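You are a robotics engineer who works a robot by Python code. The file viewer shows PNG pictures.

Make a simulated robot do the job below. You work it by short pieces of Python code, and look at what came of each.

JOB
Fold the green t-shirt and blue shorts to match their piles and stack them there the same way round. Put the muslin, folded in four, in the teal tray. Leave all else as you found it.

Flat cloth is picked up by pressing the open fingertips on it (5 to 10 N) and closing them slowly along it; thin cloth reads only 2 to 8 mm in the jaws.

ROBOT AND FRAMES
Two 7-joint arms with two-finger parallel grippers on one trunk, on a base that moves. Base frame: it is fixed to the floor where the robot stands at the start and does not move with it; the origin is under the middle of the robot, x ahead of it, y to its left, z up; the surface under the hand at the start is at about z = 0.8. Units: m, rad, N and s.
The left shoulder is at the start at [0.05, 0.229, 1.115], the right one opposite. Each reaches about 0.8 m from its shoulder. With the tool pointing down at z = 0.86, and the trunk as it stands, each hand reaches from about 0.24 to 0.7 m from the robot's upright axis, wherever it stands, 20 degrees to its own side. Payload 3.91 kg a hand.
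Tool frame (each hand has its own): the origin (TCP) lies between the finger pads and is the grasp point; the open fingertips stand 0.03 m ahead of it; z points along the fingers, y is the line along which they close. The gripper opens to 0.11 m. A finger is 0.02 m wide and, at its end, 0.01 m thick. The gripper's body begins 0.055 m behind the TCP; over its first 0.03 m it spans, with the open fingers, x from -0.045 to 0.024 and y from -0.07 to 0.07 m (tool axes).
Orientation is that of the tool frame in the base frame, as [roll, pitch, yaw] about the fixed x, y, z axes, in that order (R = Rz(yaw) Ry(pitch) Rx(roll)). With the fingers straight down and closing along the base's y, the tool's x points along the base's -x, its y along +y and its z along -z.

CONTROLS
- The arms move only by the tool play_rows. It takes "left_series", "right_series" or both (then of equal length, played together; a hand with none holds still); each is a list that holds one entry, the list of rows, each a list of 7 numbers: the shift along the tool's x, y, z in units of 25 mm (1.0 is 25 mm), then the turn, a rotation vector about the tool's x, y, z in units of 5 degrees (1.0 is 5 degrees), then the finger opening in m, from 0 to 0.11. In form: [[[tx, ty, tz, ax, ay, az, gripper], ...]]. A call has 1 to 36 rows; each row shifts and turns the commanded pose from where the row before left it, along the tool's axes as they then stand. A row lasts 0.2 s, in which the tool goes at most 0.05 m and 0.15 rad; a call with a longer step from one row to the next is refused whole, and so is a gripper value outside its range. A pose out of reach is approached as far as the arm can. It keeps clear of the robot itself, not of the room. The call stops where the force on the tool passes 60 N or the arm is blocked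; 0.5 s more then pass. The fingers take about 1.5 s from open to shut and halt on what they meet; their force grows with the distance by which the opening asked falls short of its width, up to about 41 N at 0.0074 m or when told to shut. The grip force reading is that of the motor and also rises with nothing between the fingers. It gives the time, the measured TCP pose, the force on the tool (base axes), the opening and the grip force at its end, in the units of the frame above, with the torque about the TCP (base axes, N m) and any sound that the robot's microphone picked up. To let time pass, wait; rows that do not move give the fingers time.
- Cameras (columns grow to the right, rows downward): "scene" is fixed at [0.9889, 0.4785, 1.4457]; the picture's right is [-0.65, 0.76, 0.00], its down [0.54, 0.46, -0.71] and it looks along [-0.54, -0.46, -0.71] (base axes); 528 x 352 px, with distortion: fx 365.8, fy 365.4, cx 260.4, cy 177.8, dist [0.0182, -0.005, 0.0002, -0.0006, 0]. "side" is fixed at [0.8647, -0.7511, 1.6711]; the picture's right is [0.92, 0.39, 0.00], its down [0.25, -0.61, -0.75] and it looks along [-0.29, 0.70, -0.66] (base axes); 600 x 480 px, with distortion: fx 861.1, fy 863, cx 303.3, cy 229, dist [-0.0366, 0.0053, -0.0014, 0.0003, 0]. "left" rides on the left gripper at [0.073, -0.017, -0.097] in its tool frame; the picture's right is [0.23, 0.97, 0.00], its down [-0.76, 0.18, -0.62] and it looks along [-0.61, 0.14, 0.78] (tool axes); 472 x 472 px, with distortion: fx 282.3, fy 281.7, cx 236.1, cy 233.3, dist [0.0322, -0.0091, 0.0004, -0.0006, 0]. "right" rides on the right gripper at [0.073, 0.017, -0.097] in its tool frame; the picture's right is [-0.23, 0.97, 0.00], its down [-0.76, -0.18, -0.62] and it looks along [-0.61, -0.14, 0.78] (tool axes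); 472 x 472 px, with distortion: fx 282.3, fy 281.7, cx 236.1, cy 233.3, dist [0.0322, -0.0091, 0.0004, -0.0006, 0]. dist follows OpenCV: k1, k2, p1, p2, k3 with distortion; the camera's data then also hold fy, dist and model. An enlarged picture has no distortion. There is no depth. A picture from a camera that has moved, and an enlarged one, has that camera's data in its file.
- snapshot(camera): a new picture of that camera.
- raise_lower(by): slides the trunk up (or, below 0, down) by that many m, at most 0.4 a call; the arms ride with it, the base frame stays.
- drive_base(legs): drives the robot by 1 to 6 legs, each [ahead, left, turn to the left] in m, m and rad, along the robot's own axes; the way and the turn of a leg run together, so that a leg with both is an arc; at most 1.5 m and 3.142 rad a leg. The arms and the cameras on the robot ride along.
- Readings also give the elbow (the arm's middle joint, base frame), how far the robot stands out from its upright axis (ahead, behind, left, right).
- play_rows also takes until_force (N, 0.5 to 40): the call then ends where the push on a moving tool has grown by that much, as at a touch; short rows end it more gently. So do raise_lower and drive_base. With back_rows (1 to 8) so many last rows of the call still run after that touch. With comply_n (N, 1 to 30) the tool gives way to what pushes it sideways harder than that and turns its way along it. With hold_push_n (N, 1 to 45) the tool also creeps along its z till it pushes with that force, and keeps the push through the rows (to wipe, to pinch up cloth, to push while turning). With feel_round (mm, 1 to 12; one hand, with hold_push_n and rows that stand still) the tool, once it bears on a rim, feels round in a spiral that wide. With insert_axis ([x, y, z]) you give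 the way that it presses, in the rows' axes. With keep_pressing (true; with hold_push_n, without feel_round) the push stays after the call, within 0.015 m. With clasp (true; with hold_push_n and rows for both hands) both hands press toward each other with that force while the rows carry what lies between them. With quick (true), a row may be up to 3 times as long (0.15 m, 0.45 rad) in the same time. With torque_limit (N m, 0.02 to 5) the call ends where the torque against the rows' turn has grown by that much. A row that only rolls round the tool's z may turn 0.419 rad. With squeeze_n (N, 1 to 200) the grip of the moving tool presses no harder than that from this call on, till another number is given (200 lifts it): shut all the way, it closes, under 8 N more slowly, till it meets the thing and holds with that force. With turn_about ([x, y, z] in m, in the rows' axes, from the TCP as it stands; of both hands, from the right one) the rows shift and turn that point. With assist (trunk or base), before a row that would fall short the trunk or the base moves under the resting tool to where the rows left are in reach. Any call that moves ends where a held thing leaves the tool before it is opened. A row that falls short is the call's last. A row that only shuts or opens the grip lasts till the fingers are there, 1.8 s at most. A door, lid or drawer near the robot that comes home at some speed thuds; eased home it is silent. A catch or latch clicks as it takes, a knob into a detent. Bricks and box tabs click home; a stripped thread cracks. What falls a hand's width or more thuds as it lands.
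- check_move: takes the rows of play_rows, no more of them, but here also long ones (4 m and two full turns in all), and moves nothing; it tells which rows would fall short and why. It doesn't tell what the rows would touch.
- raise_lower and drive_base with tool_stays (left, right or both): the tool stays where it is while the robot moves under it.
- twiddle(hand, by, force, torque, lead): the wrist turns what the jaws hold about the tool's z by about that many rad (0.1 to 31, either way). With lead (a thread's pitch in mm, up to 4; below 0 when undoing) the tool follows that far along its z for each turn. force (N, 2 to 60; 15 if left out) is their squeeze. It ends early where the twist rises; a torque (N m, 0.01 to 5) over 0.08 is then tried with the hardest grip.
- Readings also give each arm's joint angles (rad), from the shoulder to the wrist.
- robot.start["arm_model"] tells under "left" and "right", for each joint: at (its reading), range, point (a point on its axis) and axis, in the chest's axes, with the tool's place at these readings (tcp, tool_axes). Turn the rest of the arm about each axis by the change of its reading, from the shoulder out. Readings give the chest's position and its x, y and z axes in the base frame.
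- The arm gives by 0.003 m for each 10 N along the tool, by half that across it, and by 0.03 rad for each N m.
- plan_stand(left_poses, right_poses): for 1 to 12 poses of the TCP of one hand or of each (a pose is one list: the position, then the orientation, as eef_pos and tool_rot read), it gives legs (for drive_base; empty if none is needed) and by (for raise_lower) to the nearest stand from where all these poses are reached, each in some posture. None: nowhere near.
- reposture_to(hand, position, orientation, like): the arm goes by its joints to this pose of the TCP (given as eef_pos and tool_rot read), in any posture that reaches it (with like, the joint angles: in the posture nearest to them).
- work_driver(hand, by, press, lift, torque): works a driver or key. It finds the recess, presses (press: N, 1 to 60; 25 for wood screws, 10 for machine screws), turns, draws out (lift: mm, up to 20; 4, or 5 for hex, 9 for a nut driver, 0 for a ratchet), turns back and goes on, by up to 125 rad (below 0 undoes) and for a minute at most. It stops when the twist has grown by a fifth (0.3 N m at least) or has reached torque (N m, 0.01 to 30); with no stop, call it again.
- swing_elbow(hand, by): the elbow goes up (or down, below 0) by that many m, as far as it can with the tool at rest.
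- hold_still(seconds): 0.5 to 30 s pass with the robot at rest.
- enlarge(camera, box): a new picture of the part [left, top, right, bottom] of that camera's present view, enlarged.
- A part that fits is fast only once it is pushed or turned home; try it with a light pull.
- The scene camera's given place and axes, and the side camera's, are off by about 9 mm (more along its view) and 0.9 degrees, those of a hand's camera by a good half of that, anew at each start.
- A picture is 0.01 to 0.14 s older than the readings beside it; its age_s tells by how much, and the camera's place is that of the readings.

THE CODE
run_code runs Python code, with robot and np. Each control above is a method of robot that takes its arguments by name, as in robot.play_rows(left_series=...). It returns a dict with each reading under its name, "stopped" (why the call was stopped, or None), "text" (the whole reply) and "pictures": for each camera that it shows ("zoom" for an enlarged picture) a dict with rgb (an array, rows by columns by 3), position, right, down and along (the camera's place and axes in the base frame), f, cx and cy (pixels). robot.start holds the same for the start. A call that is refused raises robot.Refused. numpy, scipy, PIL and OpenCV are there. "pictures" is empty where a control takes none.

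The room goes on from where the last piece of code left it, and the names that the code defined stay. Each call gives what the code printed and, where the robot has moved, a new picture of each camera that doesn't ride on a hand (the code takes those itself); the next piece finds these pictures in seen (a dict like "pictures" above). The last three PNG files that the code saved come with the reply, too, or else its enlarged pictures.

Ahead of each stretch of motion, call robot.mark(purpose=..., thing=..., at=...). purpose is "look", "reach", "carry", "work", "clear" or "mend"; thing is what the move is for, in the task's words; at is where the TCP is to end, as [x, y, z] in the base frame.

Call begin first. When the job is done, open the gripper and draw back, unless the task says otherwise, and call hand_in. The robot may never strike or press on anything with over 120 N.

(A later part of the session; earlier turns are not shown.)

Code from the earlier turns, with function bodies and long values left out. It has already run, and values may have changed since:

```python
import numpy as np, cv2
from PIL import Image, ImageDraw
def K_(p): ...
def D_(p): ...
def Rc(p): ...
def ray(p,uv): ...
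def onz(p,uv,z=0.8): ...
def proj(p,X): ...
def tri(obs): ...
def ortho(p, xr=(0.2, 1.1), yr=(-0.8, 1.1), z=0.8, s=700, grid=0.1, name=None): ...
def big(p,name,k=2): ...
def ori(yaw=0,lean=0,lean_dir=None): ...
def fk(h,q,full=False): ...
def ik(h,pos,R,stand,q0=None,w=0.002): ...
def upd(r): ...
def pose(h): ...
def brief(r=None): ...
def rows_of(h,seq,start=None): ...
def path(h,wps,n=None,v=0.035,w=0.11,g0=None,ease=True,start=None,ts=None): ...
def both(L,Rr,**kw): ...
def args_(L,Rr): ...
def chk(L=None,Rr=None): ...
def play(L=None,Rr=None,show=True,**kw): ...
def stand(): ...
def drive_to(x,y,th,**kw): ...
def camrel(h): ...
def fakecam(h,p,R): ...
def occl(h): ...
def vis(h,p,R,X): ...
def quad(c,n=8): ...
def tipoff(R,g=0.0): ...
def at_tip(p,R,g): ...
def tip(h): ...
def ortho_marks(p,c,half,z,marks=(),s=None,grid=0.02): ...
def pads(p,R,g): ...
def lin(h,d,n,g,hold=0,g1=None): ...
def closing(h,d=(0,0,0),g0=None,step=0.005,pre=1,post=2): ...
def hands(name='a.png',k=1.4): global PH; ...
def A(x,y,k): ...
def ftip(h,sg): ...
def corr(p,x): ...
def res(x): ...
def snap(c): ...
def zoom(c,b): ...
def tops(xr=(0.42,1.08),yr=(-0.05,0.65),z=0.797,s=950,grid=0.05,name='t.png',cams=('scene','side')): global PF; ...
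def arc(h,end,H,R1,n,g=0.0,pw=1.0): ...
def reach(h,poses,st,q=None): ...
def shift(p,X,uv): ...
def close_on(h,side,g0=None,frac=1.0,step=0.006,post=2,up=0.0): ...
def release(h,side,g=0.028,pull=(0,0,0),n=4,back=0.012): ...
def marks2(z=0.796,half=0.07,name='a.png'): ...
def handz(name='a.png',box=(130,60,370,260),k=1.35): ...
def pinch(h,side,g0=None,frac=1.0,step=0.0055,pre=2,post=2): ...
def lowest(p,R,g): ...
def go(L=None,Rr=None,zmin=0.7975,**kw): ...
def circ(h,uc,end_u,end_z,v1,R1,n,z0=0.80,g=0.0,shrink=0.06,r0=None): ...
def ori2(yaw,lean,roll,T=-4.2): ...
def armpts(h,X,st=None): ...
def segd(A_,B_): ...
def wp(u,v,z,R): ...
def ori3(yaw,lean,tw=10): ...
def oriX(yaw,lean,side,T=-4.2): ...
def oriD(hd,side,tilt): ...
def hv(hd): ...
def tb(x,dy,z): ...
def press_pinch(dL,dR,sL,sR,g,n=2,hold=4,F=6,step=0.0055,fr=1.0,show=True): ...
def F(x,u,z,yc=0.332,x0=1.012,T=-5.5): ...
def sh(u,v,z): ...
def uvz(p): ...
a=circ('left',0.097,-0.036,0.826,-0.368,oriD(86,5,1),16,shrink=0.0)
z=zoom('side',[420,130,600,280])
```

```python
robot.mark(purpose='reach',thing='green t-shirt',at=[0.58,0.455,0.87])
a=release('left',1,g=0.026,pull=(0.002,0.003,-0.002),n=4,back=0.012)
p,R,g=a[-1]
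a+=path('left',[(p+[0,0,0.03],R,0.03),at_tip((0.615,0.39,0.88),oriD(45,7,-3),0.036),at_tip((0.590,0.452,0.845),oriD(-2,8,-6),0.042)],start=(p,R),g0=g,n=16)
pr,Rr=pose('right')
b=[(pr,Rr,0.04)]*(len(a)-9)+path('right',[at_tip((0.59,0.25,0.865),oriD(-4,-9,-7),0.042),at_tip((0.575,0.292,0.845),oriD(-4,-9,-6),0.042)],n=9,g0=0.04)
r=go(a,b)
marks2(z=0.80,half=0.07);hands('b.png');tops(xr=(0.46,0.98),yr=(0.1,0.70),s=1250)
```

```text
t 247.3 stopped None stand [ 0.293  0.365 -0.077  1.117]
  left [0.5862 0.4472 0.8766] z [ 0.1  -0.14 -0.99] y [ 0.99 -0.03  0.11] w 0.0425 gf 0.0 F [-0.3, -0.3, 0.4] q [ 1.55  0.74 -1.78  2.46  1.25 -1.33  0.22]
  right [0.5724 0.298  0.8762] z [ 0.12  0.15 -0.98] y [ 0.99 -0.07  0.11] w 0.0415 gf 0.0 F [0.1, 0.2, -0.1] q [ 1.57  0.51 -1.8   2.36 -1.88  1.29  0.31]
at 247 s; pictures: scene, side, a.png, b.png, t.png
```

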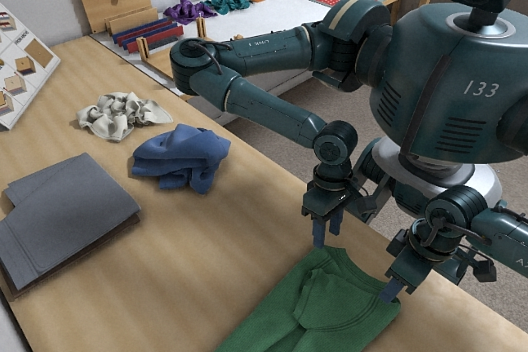

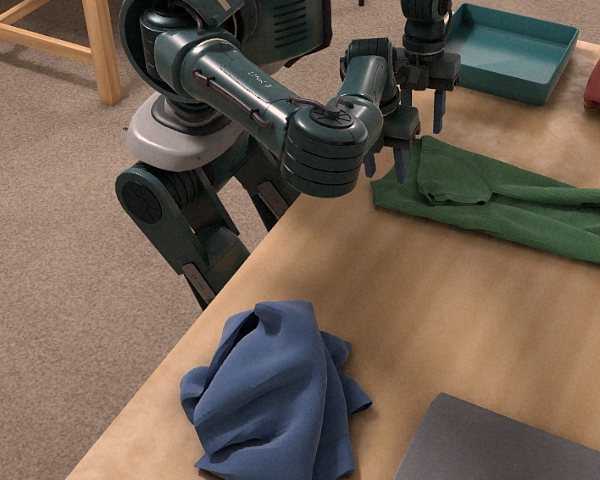

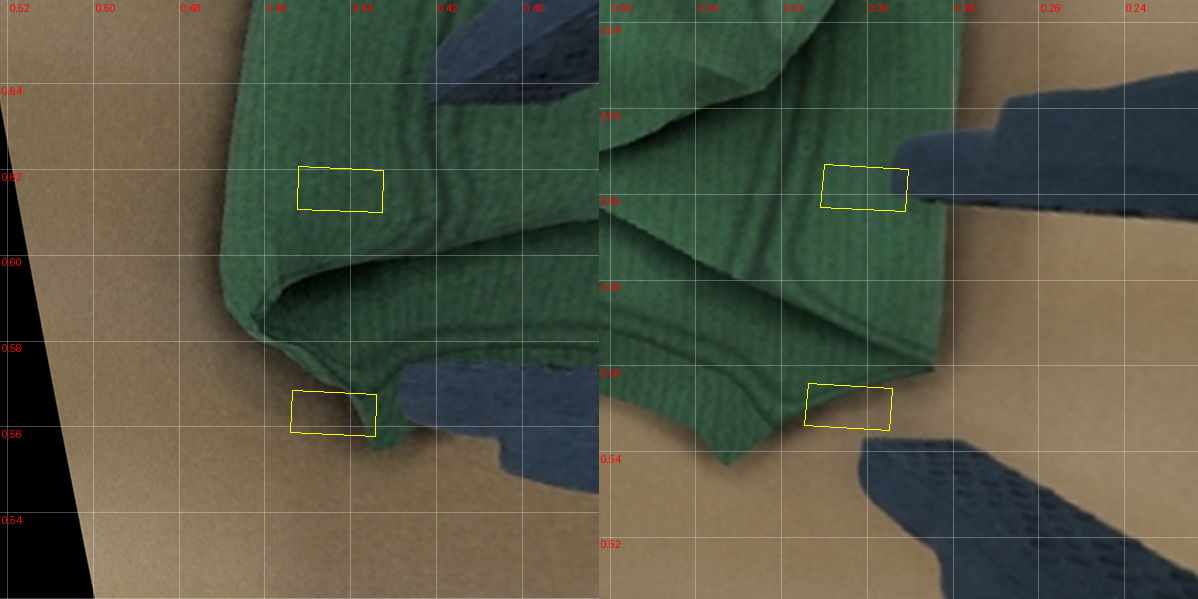

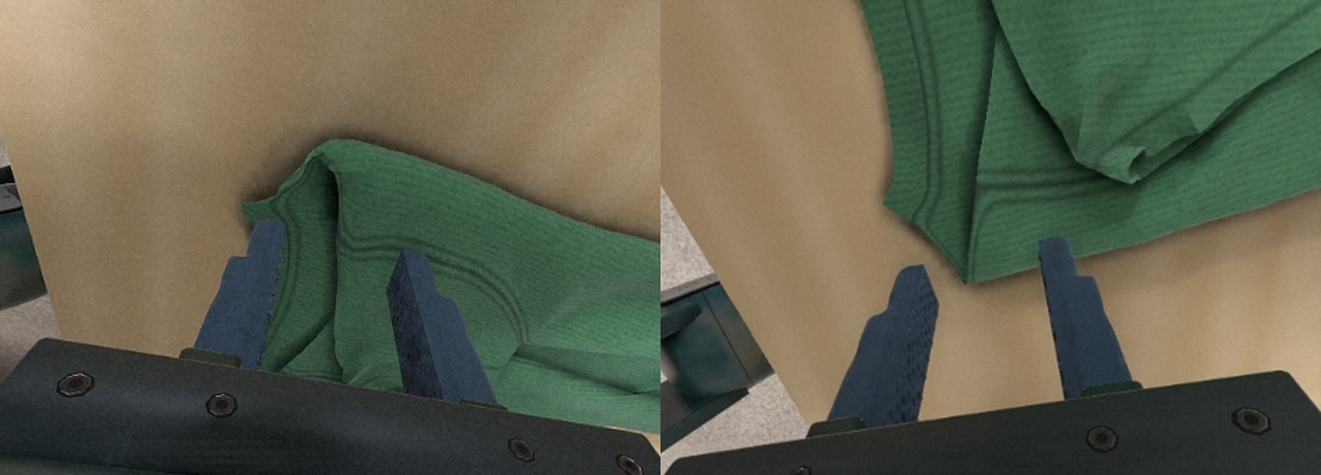

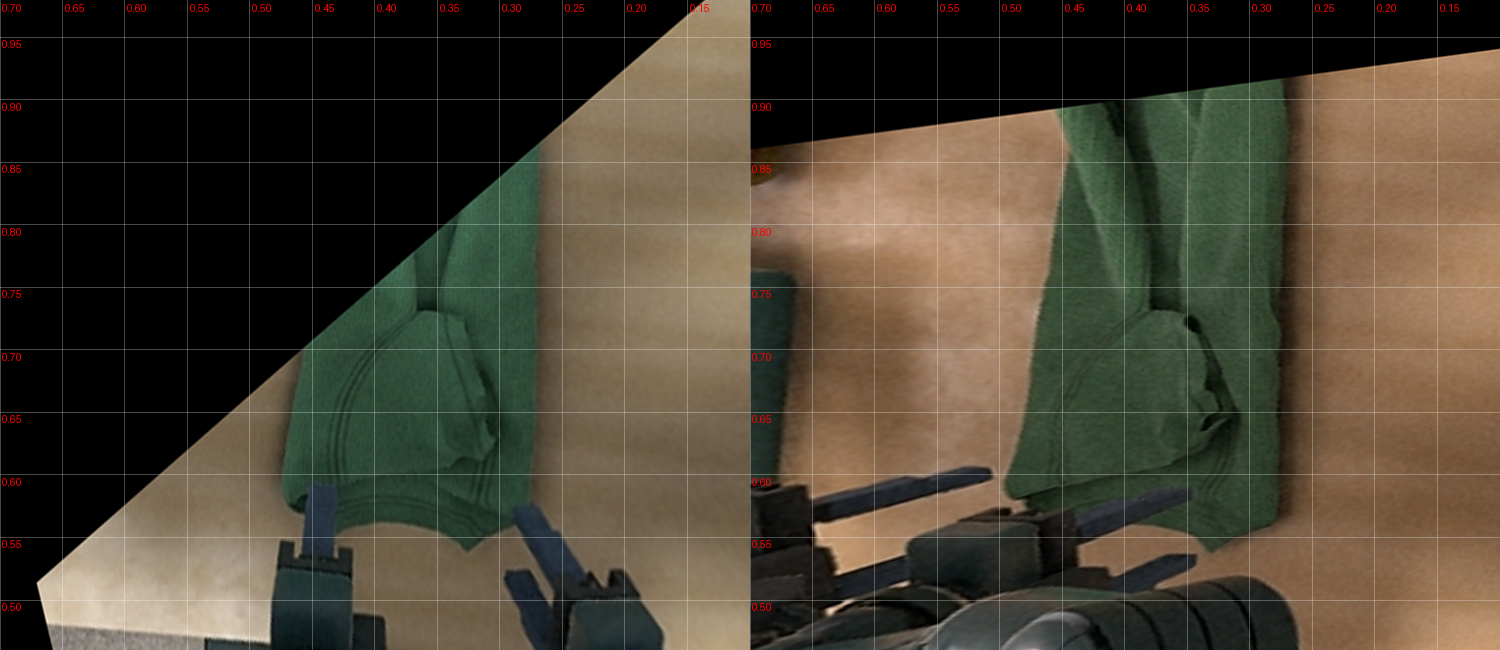

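```python
robot.mark(purpose='reach',thing='green t-shirt',at=[0.585,0.462,0.83])
tl,tr=tip('left'),tip('right');print(tl,tr)
RL=oriD(-6,7,-7);RR=oriD(-1,-8,-7)
a=path('left',[at_tip((tl[0]-0.001,tl[1]+0.012,0.826),RL,0.042),at_tip((tl[0]-0.001,tl[1]+0.012,0.808),RL,0.042)],n=4)
b=path('right',[at_tip((tr[0]-0.010,tr[1]-0.004,0.826),RR,0.042),at_tip((tr[0]-0.010,tr[1]-0.004,0.808),RR,0.042)],n=4)
r=go(a,b)
marks2(z=0.80,half=0.05)
```

```text
[0.5895976  0.45182772 0.8458749 ] [0.57535555 0.29261283 0.84517996]
t 248.6 stopped None stand [ 0.293  0.365 -0.077  1.117]
  left [0.5841 0.4592 0.8381] z [ 0.1  -0.13 -0.99] y [ 0.99 -0.11  0.12] w 0.0425 gf 0.1 F [-0.1, -0.3, 0.5] q [ 1.46  0.78 -1.87  2.44  1.09 -1.28  0.12]
  right [0.5612 0.2929 0.8387] z [ 0.12  0.14 -0.98] y [ 0.99 -0.01  0.12] w 0.0415 gf 0.2 F [-0.3, 0.1, 0.2] q [ 1.5   0.5  -1.89  2.37 -2.03  1.28  0.3 ]
at 249 s; pictures: scene, side, a.png
```

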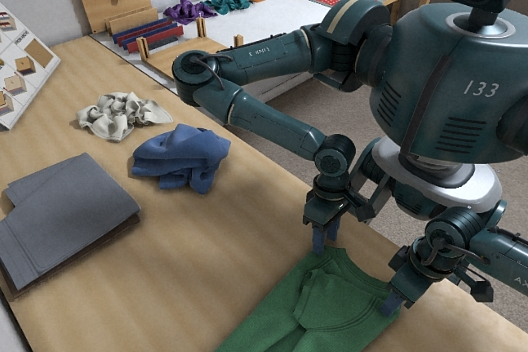

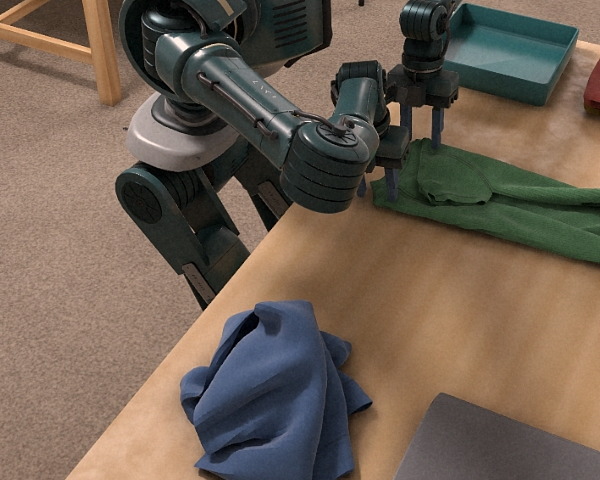

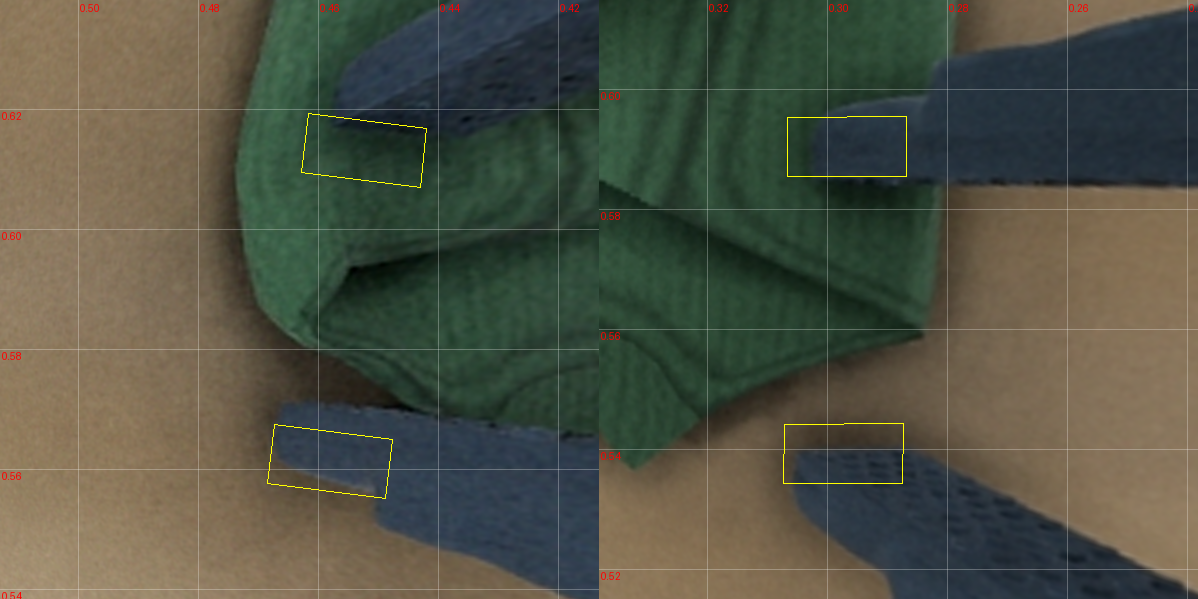

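```python
r=press_pinch((0,0,-0.007),(0,0,-0.007),1,1,0.042)
```

```text
t 250.0 stopped None stand [ 0.293  0.365 -0.077  1.117]
  left [0.5847 0.4587 0.8336] z [ 0.1  -0.13 -0.99] y [ 0.99 -0.11  0.12] w 0.0422 gf 0.0 F [0.2, 0.6, 7.2] q [ 1.45  0.78 -1.88  2.43  1.08 -1.28  0.12]
  right [0.5618 0.2936 0.8326] z [ 0.12  0.13 -0.98] y [ 0.99 -0.01  0.12] w 0.0415 gf 0.0 F [0.2, 0.6, 3.7] q [ 1.48  0.5  -1.9   2.35 -2.05  1.27  0.29]
[array([0.5887, 0.4626, 0.8031]), array([0.5654, 0.2888, 0.8019])]
t 252.4 stopped None stand [ 0.293  0.365 -0.077  1.117]
  left [0.6026 0.4566 0.8332] z [ 0.11 -0.14 -0.98] y [ 0.99 -0.11  0.12] w 0.005 gf 5.7 F [-1.7, -0.9, 6.3] q [ 1.46  0.78 -1.87  2.38  1.11 -1.25  0.07]
  right [0.5805 0.2934 0.8317] z [ 0.12  0.14 -0.98] y [ 0.99 -0.01  0.12] w 0.0041 gf 41.0 F [-1.6, -0.1, 5.8] q [ 1.48  0.51 -1.89  2.3  -2.02  1.24  0.22]
[array([0.6068, 0.4607, 0.8026]), array([0.5842, 0.2883, 0.8009])]
at 252 s; pictures: scene, side, b.png, a.png
```

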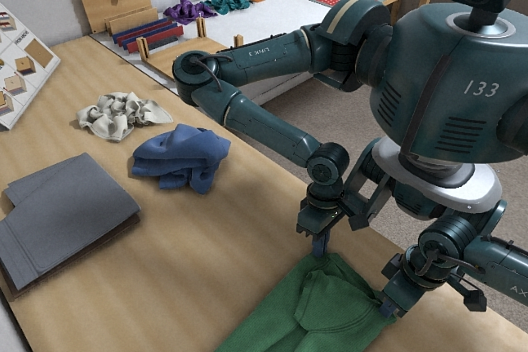

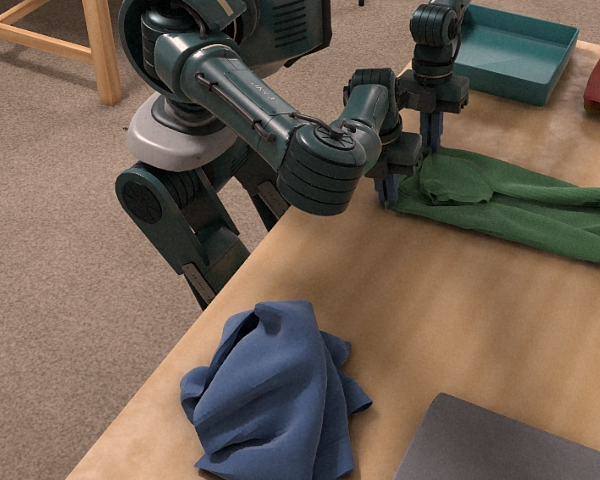

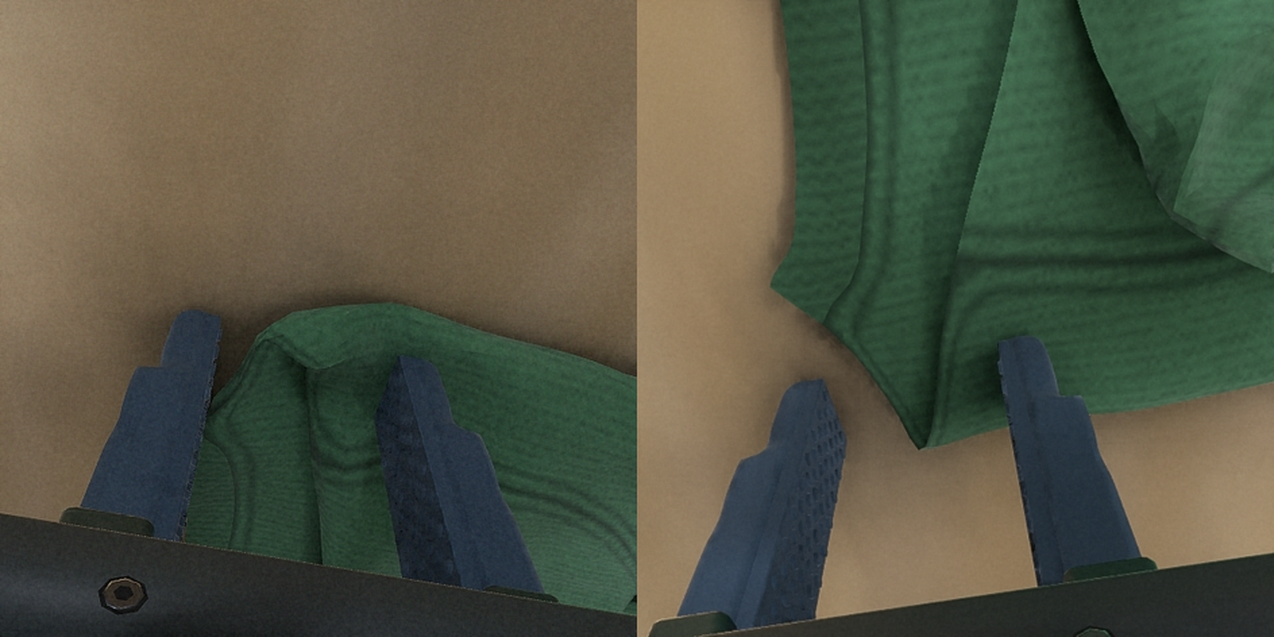

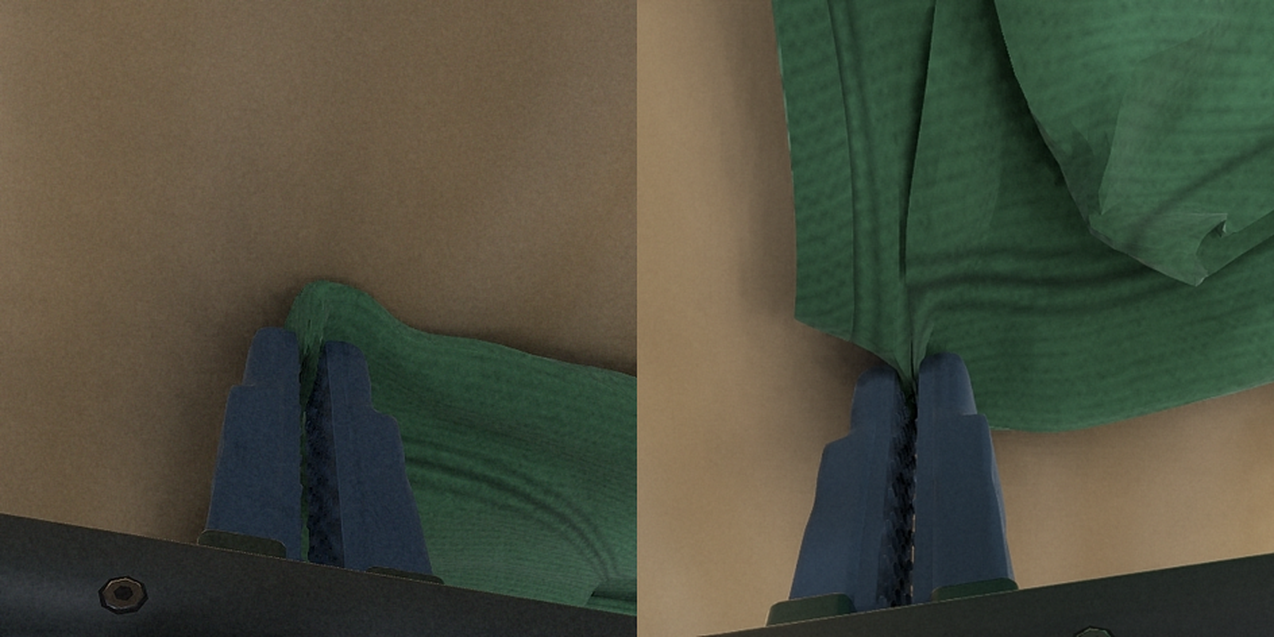

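```python
robot.mark(purpose='work',thing='green t-shirt',at=[0.607,0.46,1.04])
L=[at_tip((0.612,0.461,0.86),oriD(-5,7,-2),0),at_tip((0.607,0.461,1.005),oriD(-4,7,0),0)]
R_=[at_tip((0.589,0.288,0.86),oriD(-2,-8,-2),0),at_tip((0.586,0.288,1.008),oriD(-4,-8,0),0)]
a,b=both(L,R_,gl=0,gr=0,v=0.022)
print(len(a));r=go(a,b)
z=zoom('side',[380,60,600,290]);Image.fromarray(z['rgb']).resize((1000,800)).save('a.png');tops(xr=(0.46,0.98),yr=(0.1,0.70),s=1250);hands('b.png')
```

```text
13
t 255.5 stopped None stand [ 0.293  0.365 -0.077  1.116]
  left [0.6071 0.4565 1.0345] z [-0.01 -0.12 -0.99] y [ 1.   -0.07  0.  ] w 0.0031 gf 41.1 F [0.1, -0.5, -0.2] q [ 1.86  0.79 -1.46  2.28  1.94 -1.55 -0.04]
  right [0.5879 0.2938 1.0369] z [ 0.01  0.14 -0.99] y [ 1.   -0.07 -0.  ] w 0.0036 gf 41.0 F [-0.1, 0.3, 0.1] q [ 1.86  0.55 -1.45  2.2  -1.22  1.51  0.1 ]
at 256 s; pictures: scene, side, a.png, t.png, b.png
```

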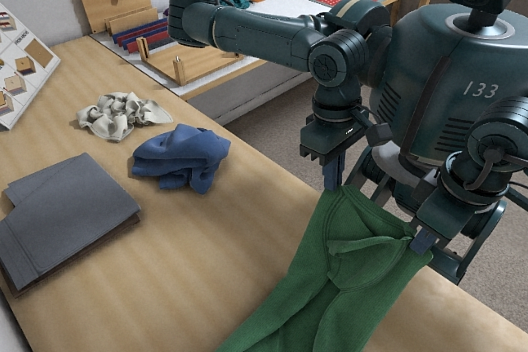

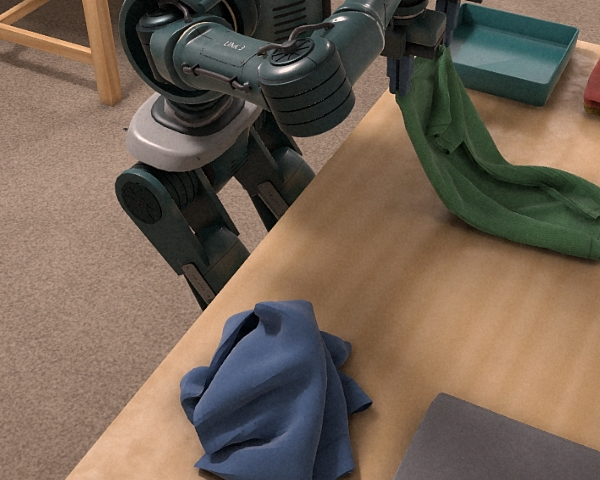

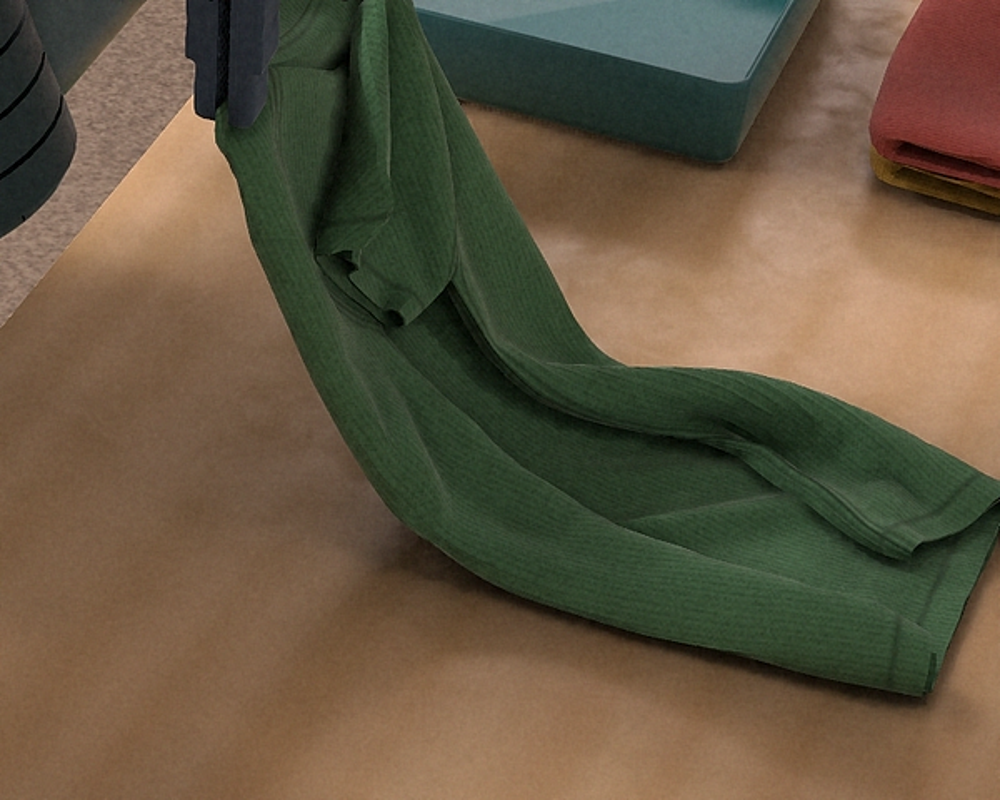

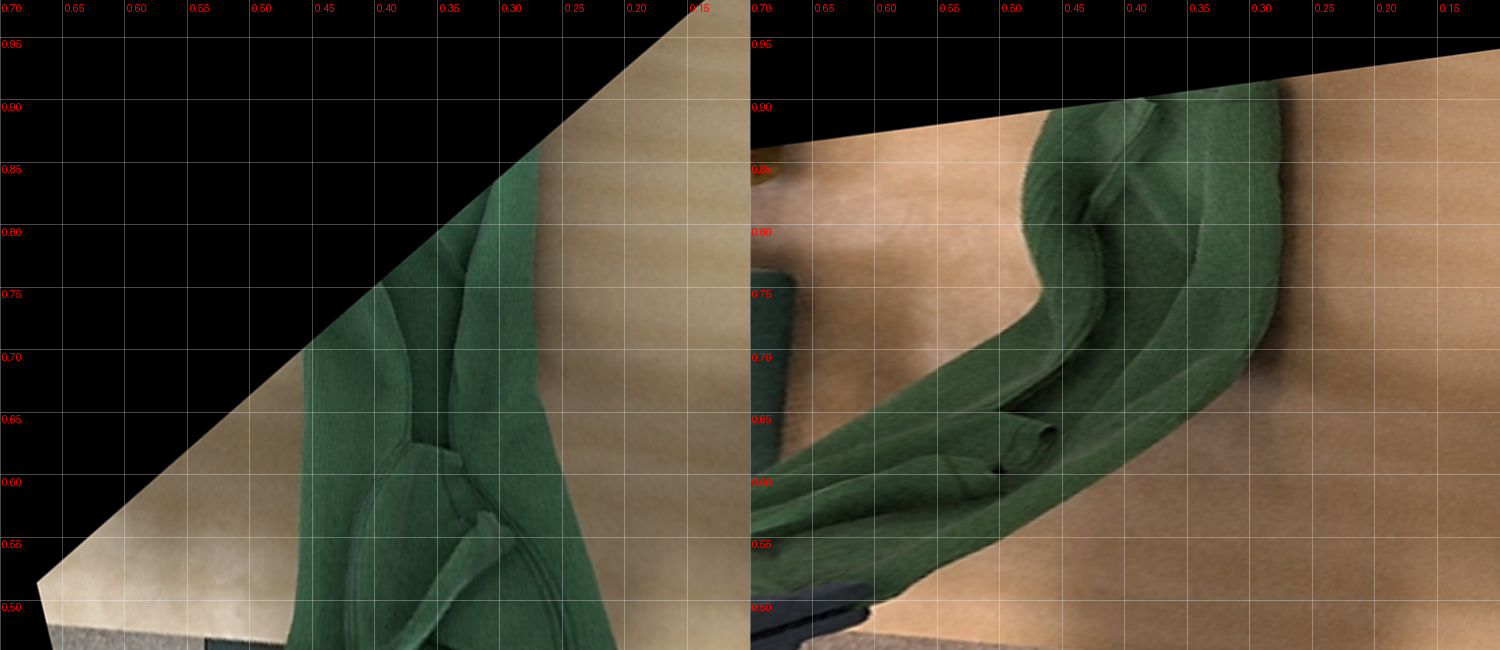

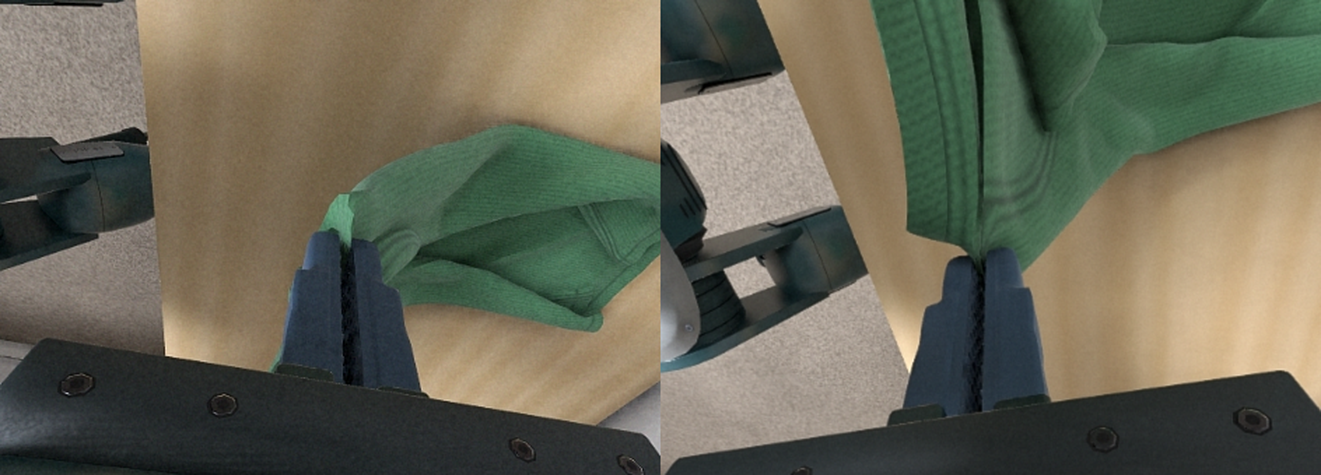

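```python
z=zoom('side',[420,130,600,290]);Image.fromarray(z['rgb']).save('b.png')
ims=[np.array(ortho(p,(0.66,1.0),(0.2,0.54),0.797,2000,0.02)) for p in(snap('left'),z)]
Image.fromarray(np.hstack(ims)).save('a.png')
```

```text
at 256 s; pictures: b.png, a.png
```

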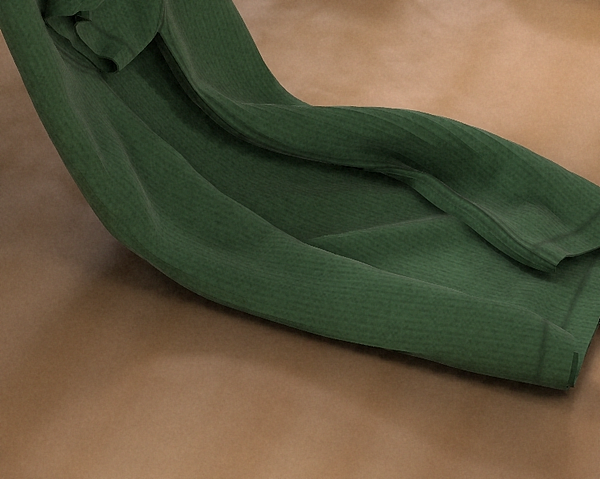

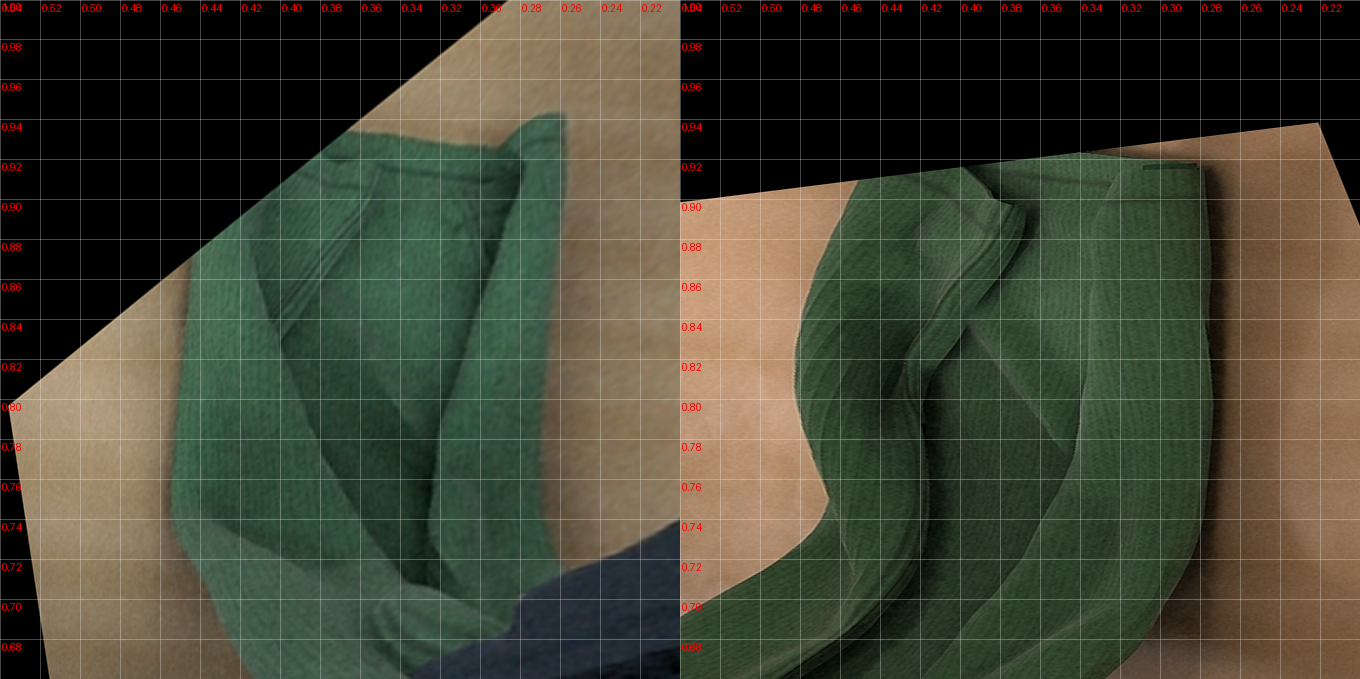

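```python
robot.mark(purpose='work',thing='green t-shirt',at=[0.877,0.44,0.862])
def cpt(f,r,h):
    f=np.radians(f);x=0.693+r*np.cos(f);z=0.803+r*np.sin(f);s=(x-0.597)/(0.875-0.597)
    return (x+0.010-0.007*s,0.461-0.018*s,z) if h=='left' else (x-0.010+0.008*s,0.288-0.017*s,z)
fr=[(100,0.186),(75,0.176),(50,0.174),(28,0.176),(10,0.181)]
L=[at_tip(cpt(f,r,'left'),oriD(-4,7,0),0) for f,r in fr]
R_=[at_tip(cpt(f,r,'right'),oriD(-4,-8,0),0) for f,r in fr]
a,b=both(L,R_,gl=0,gr=0,v=0.028)
print(len(a),cpt(*fr[-1],'left'),cpt(*fr[-1],'right'));r=go(a,b)
z=zoom('side',[420,120,600,290]);Image.fromarray(z['rgb']).resize((1000,800)).save('b.png')
ims=[np.array(ortho(p,(0.66,1.0),(0.2,0.54),0.803,1500,0.02)) for p in(snap('left'),snap('right'),z)]
Image.fromarray(np.hstack(ims)).save('a.png');hands('t.png')
```

```text
17 (np.float64(0.8743446226366972), np.float64(0.4432427925923965), np.float64(0.8344303201577145)) (np.float64(0.8691422954763668), np.float64(0.2712293041150411), np.float64(0.8344303201577145))
t 259.9 stopped None stand [ 0.293  0.365 -0.077  1.113]
  left [0.874  0.4391 0.8637] z [-0.01 -0.12 -0.99] y [ 1.   -0.07 -0.  ] w 0.0034 gf 41.3 F [-0.4, -0.2, 0.6] q [ 1.51  0.39 -1.67  1.14  1.66 -1.36 -0.83]
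  right [0.8686 0.276  0.8653] z [ 0.01  0.14 -0.99] y [ 1.   -0.07 -0.  ] w 0.0036 gf 41.3 F [-0.3, 0.7, 0.0] q [ 1.49  0.19 -1.64  0.98 -1.49  1.36 -0.8 ]
at 260 s; pictures: scene, side, b.png, a.png, t.png
```

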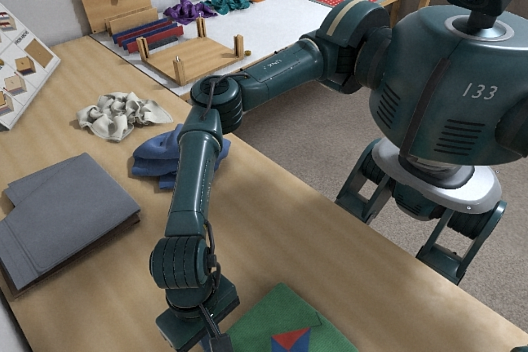

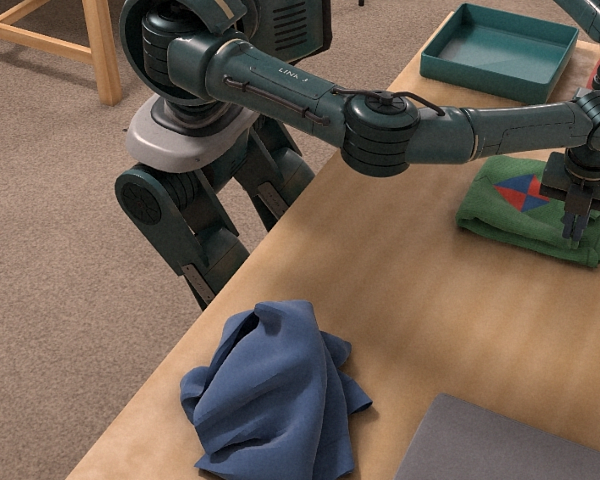

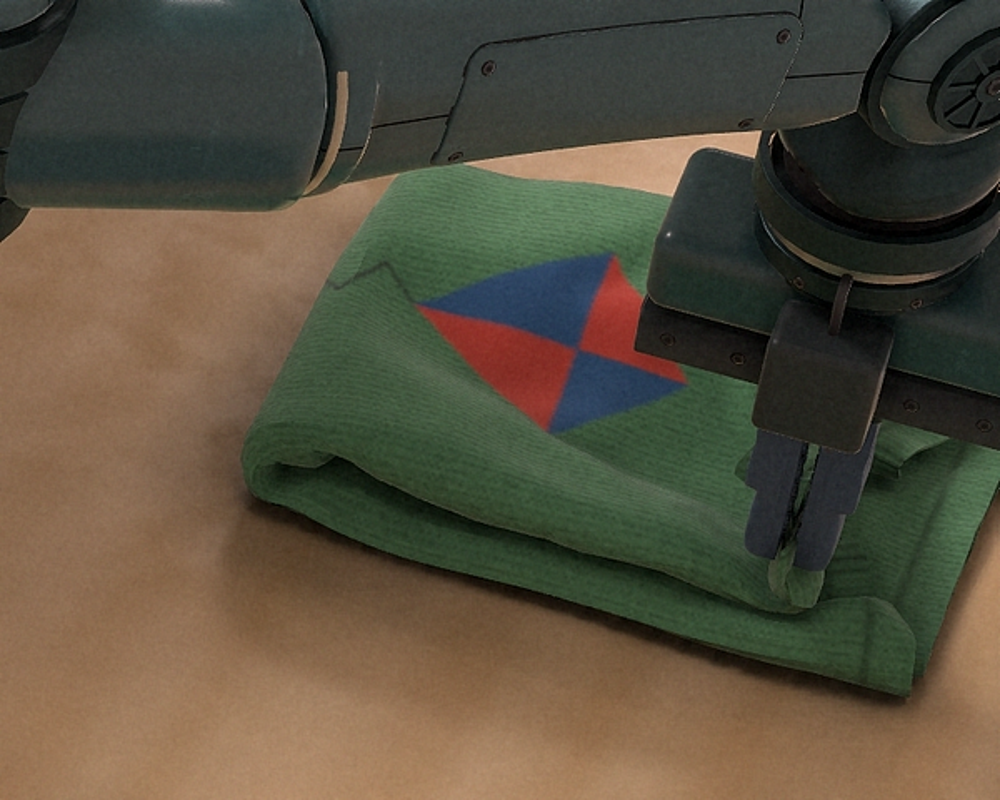

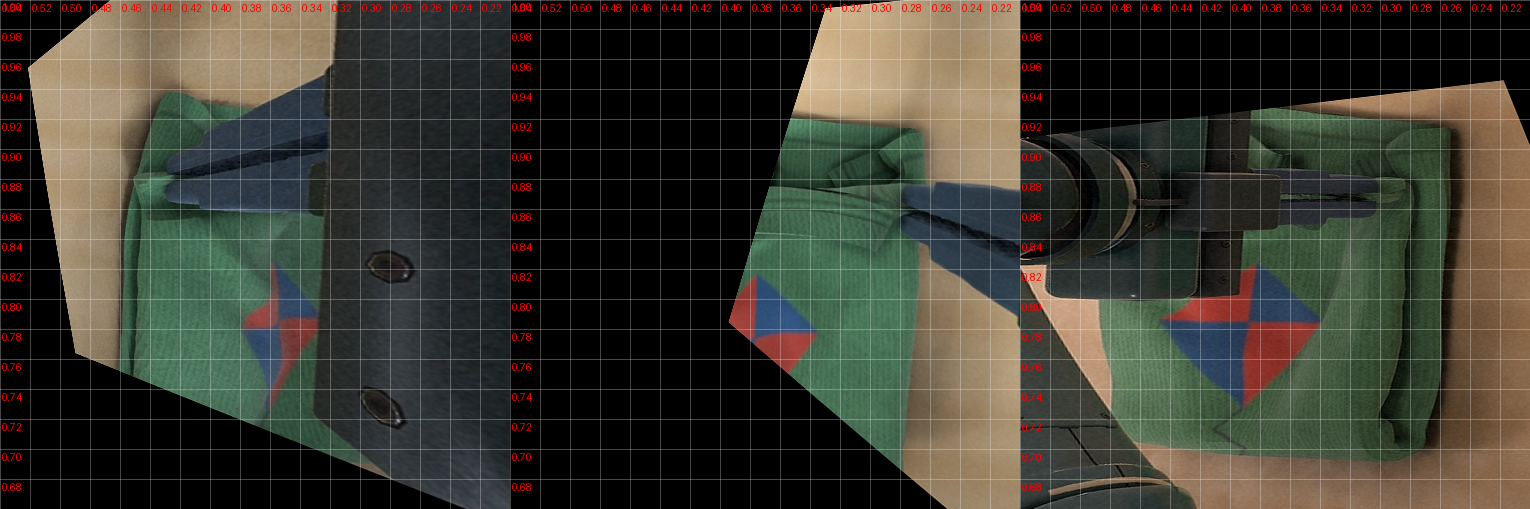

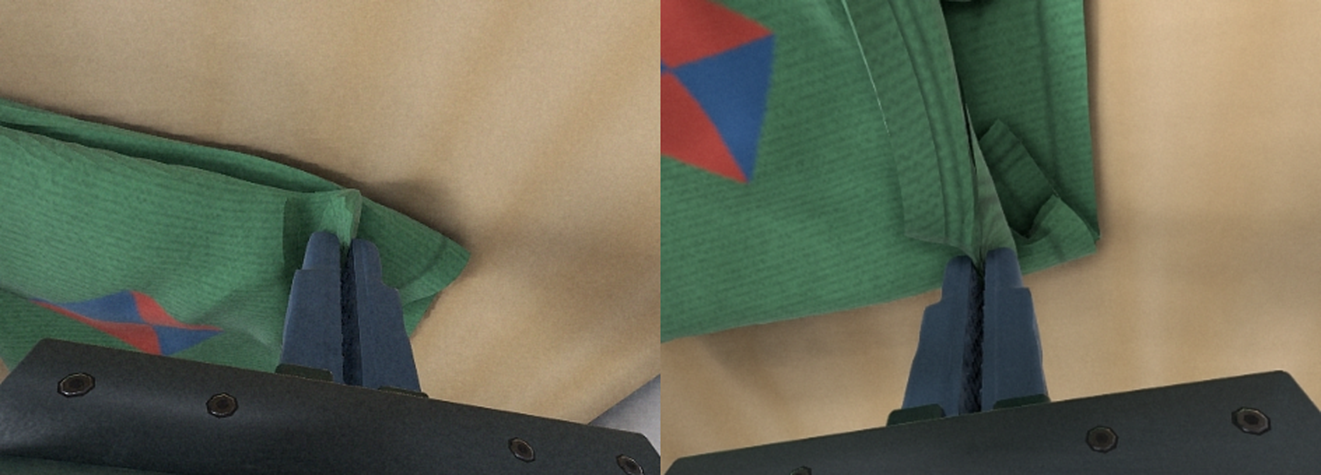

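```python
robot.mark(purpose='clear',thing='green t-shirt',at=[0.89,0.44,0.86])
out={}
for h,sd in(('left',7),('right',-8)):
    t=tip(h);R1=oriD(-4,sd,12)
    X=path(h,[at_tip(t+[0.004,0,-0.008],R1,0)],n=4,g0=0)
    p,R,_=X[-1]
    for gi in(0.009,0.018,0.028,0.028):
        X.append((p+R.apply([0,gi/2*0.9,0])+[0,0,gi*0.1],R,gi))
    out[h]=X
r=go(out['left'],out['right'])
z=zoom('side',[420,120,600,290]);Image.fromarray(z['rgb']).resize((1000,800)).save('b.png');hands('t.png')
```

```text
NOT RUN: right hand would fall short: row 7 (row 7: the arm is stretched; short by 0.004 m and 0.0 rad; no clear posture reaches the last pose from here; it does with the base 0.1 m ahead and 0.0 to the left; it does with the tool turned by [0.332, -0.384, -0.122] rad about the base axes; with assist the robot looks for a place from which the rows are in reach)
at 260 s; pictures: scene, side, b.png, t.png
```

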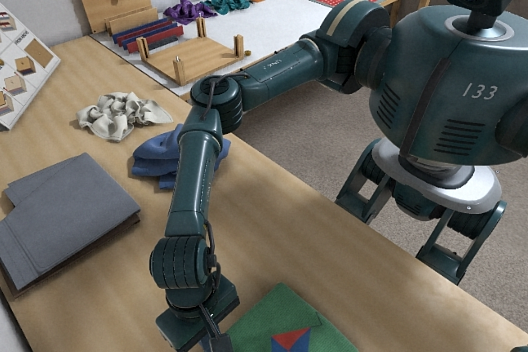

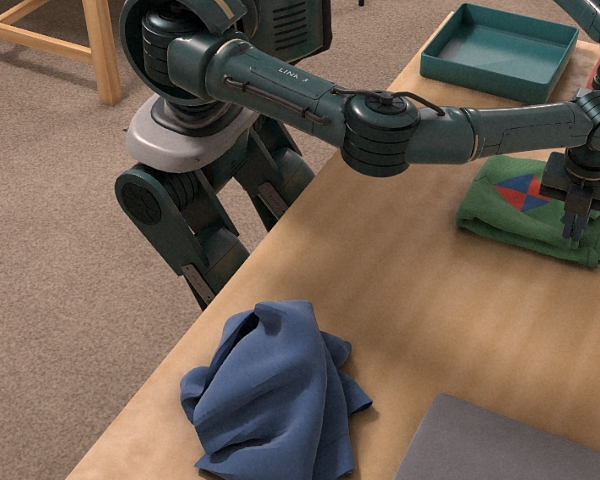

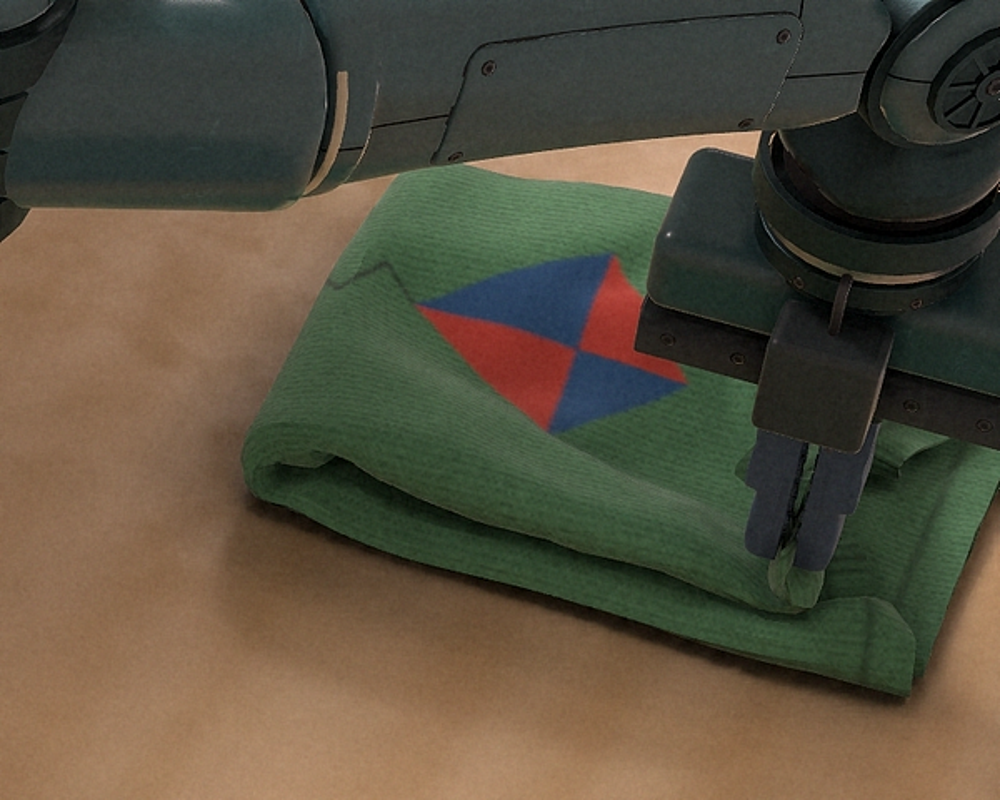

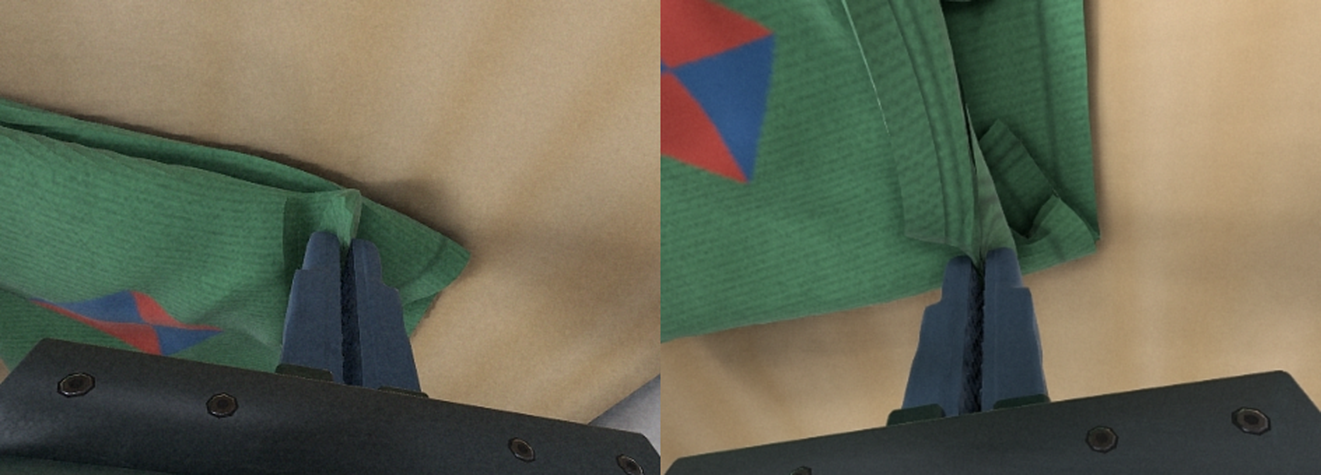

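```python
out={}
for h,sd,tl_ in(('left',11,11),('right',-13,9)):
    t=tip(h);R1=oriD(-4,sd,tl_)
    X=path(h,[at_tip(t+[0.004,0,-0.008],R1,0)],n=4,g0=0)
    p,R,_=X[-1]
    for gi in(0.009,0.018,0.028,0.028):
        X.append((p+R.apply([0,gi/2*0.9,0])+[0,0,gi*0.1],R,gi))
    out[h]=X
r=go(out['left'],out['right'])
z=zoom('side',[420,120,600,290]);Image.fromarray(z['rgb']).resize((1000,800)).save('b.png');hands('t.png')
```

```text
t 261.6 stopped None stand [ 0.293  0.365 -0.077  1.113]
  left [0.8962 0.4383 0.8568] z [-0.2  -0.18 -0.96] y [ 0.98 -0.07 -0.19] w 0.0276 gf 0.1 F [-0.4, 0.2, 0.0] q [ 1.46  0.2  -1.6   0.66  1.8  -1.53 -1.1 ]
  right [0.8893 0.2726 0.8592] z [-0.14  0.23 -0.96] y [ 0.98 -0.07 -0.16] w 0.0281 gf 0.0 F [-0.1, 0.5, -0.3] q [ 1.45  0.   -1.56  0.48 -1.36  1.5  -1.1 ]
at 262 s; pictures: scene, side, b.png, t.png
```

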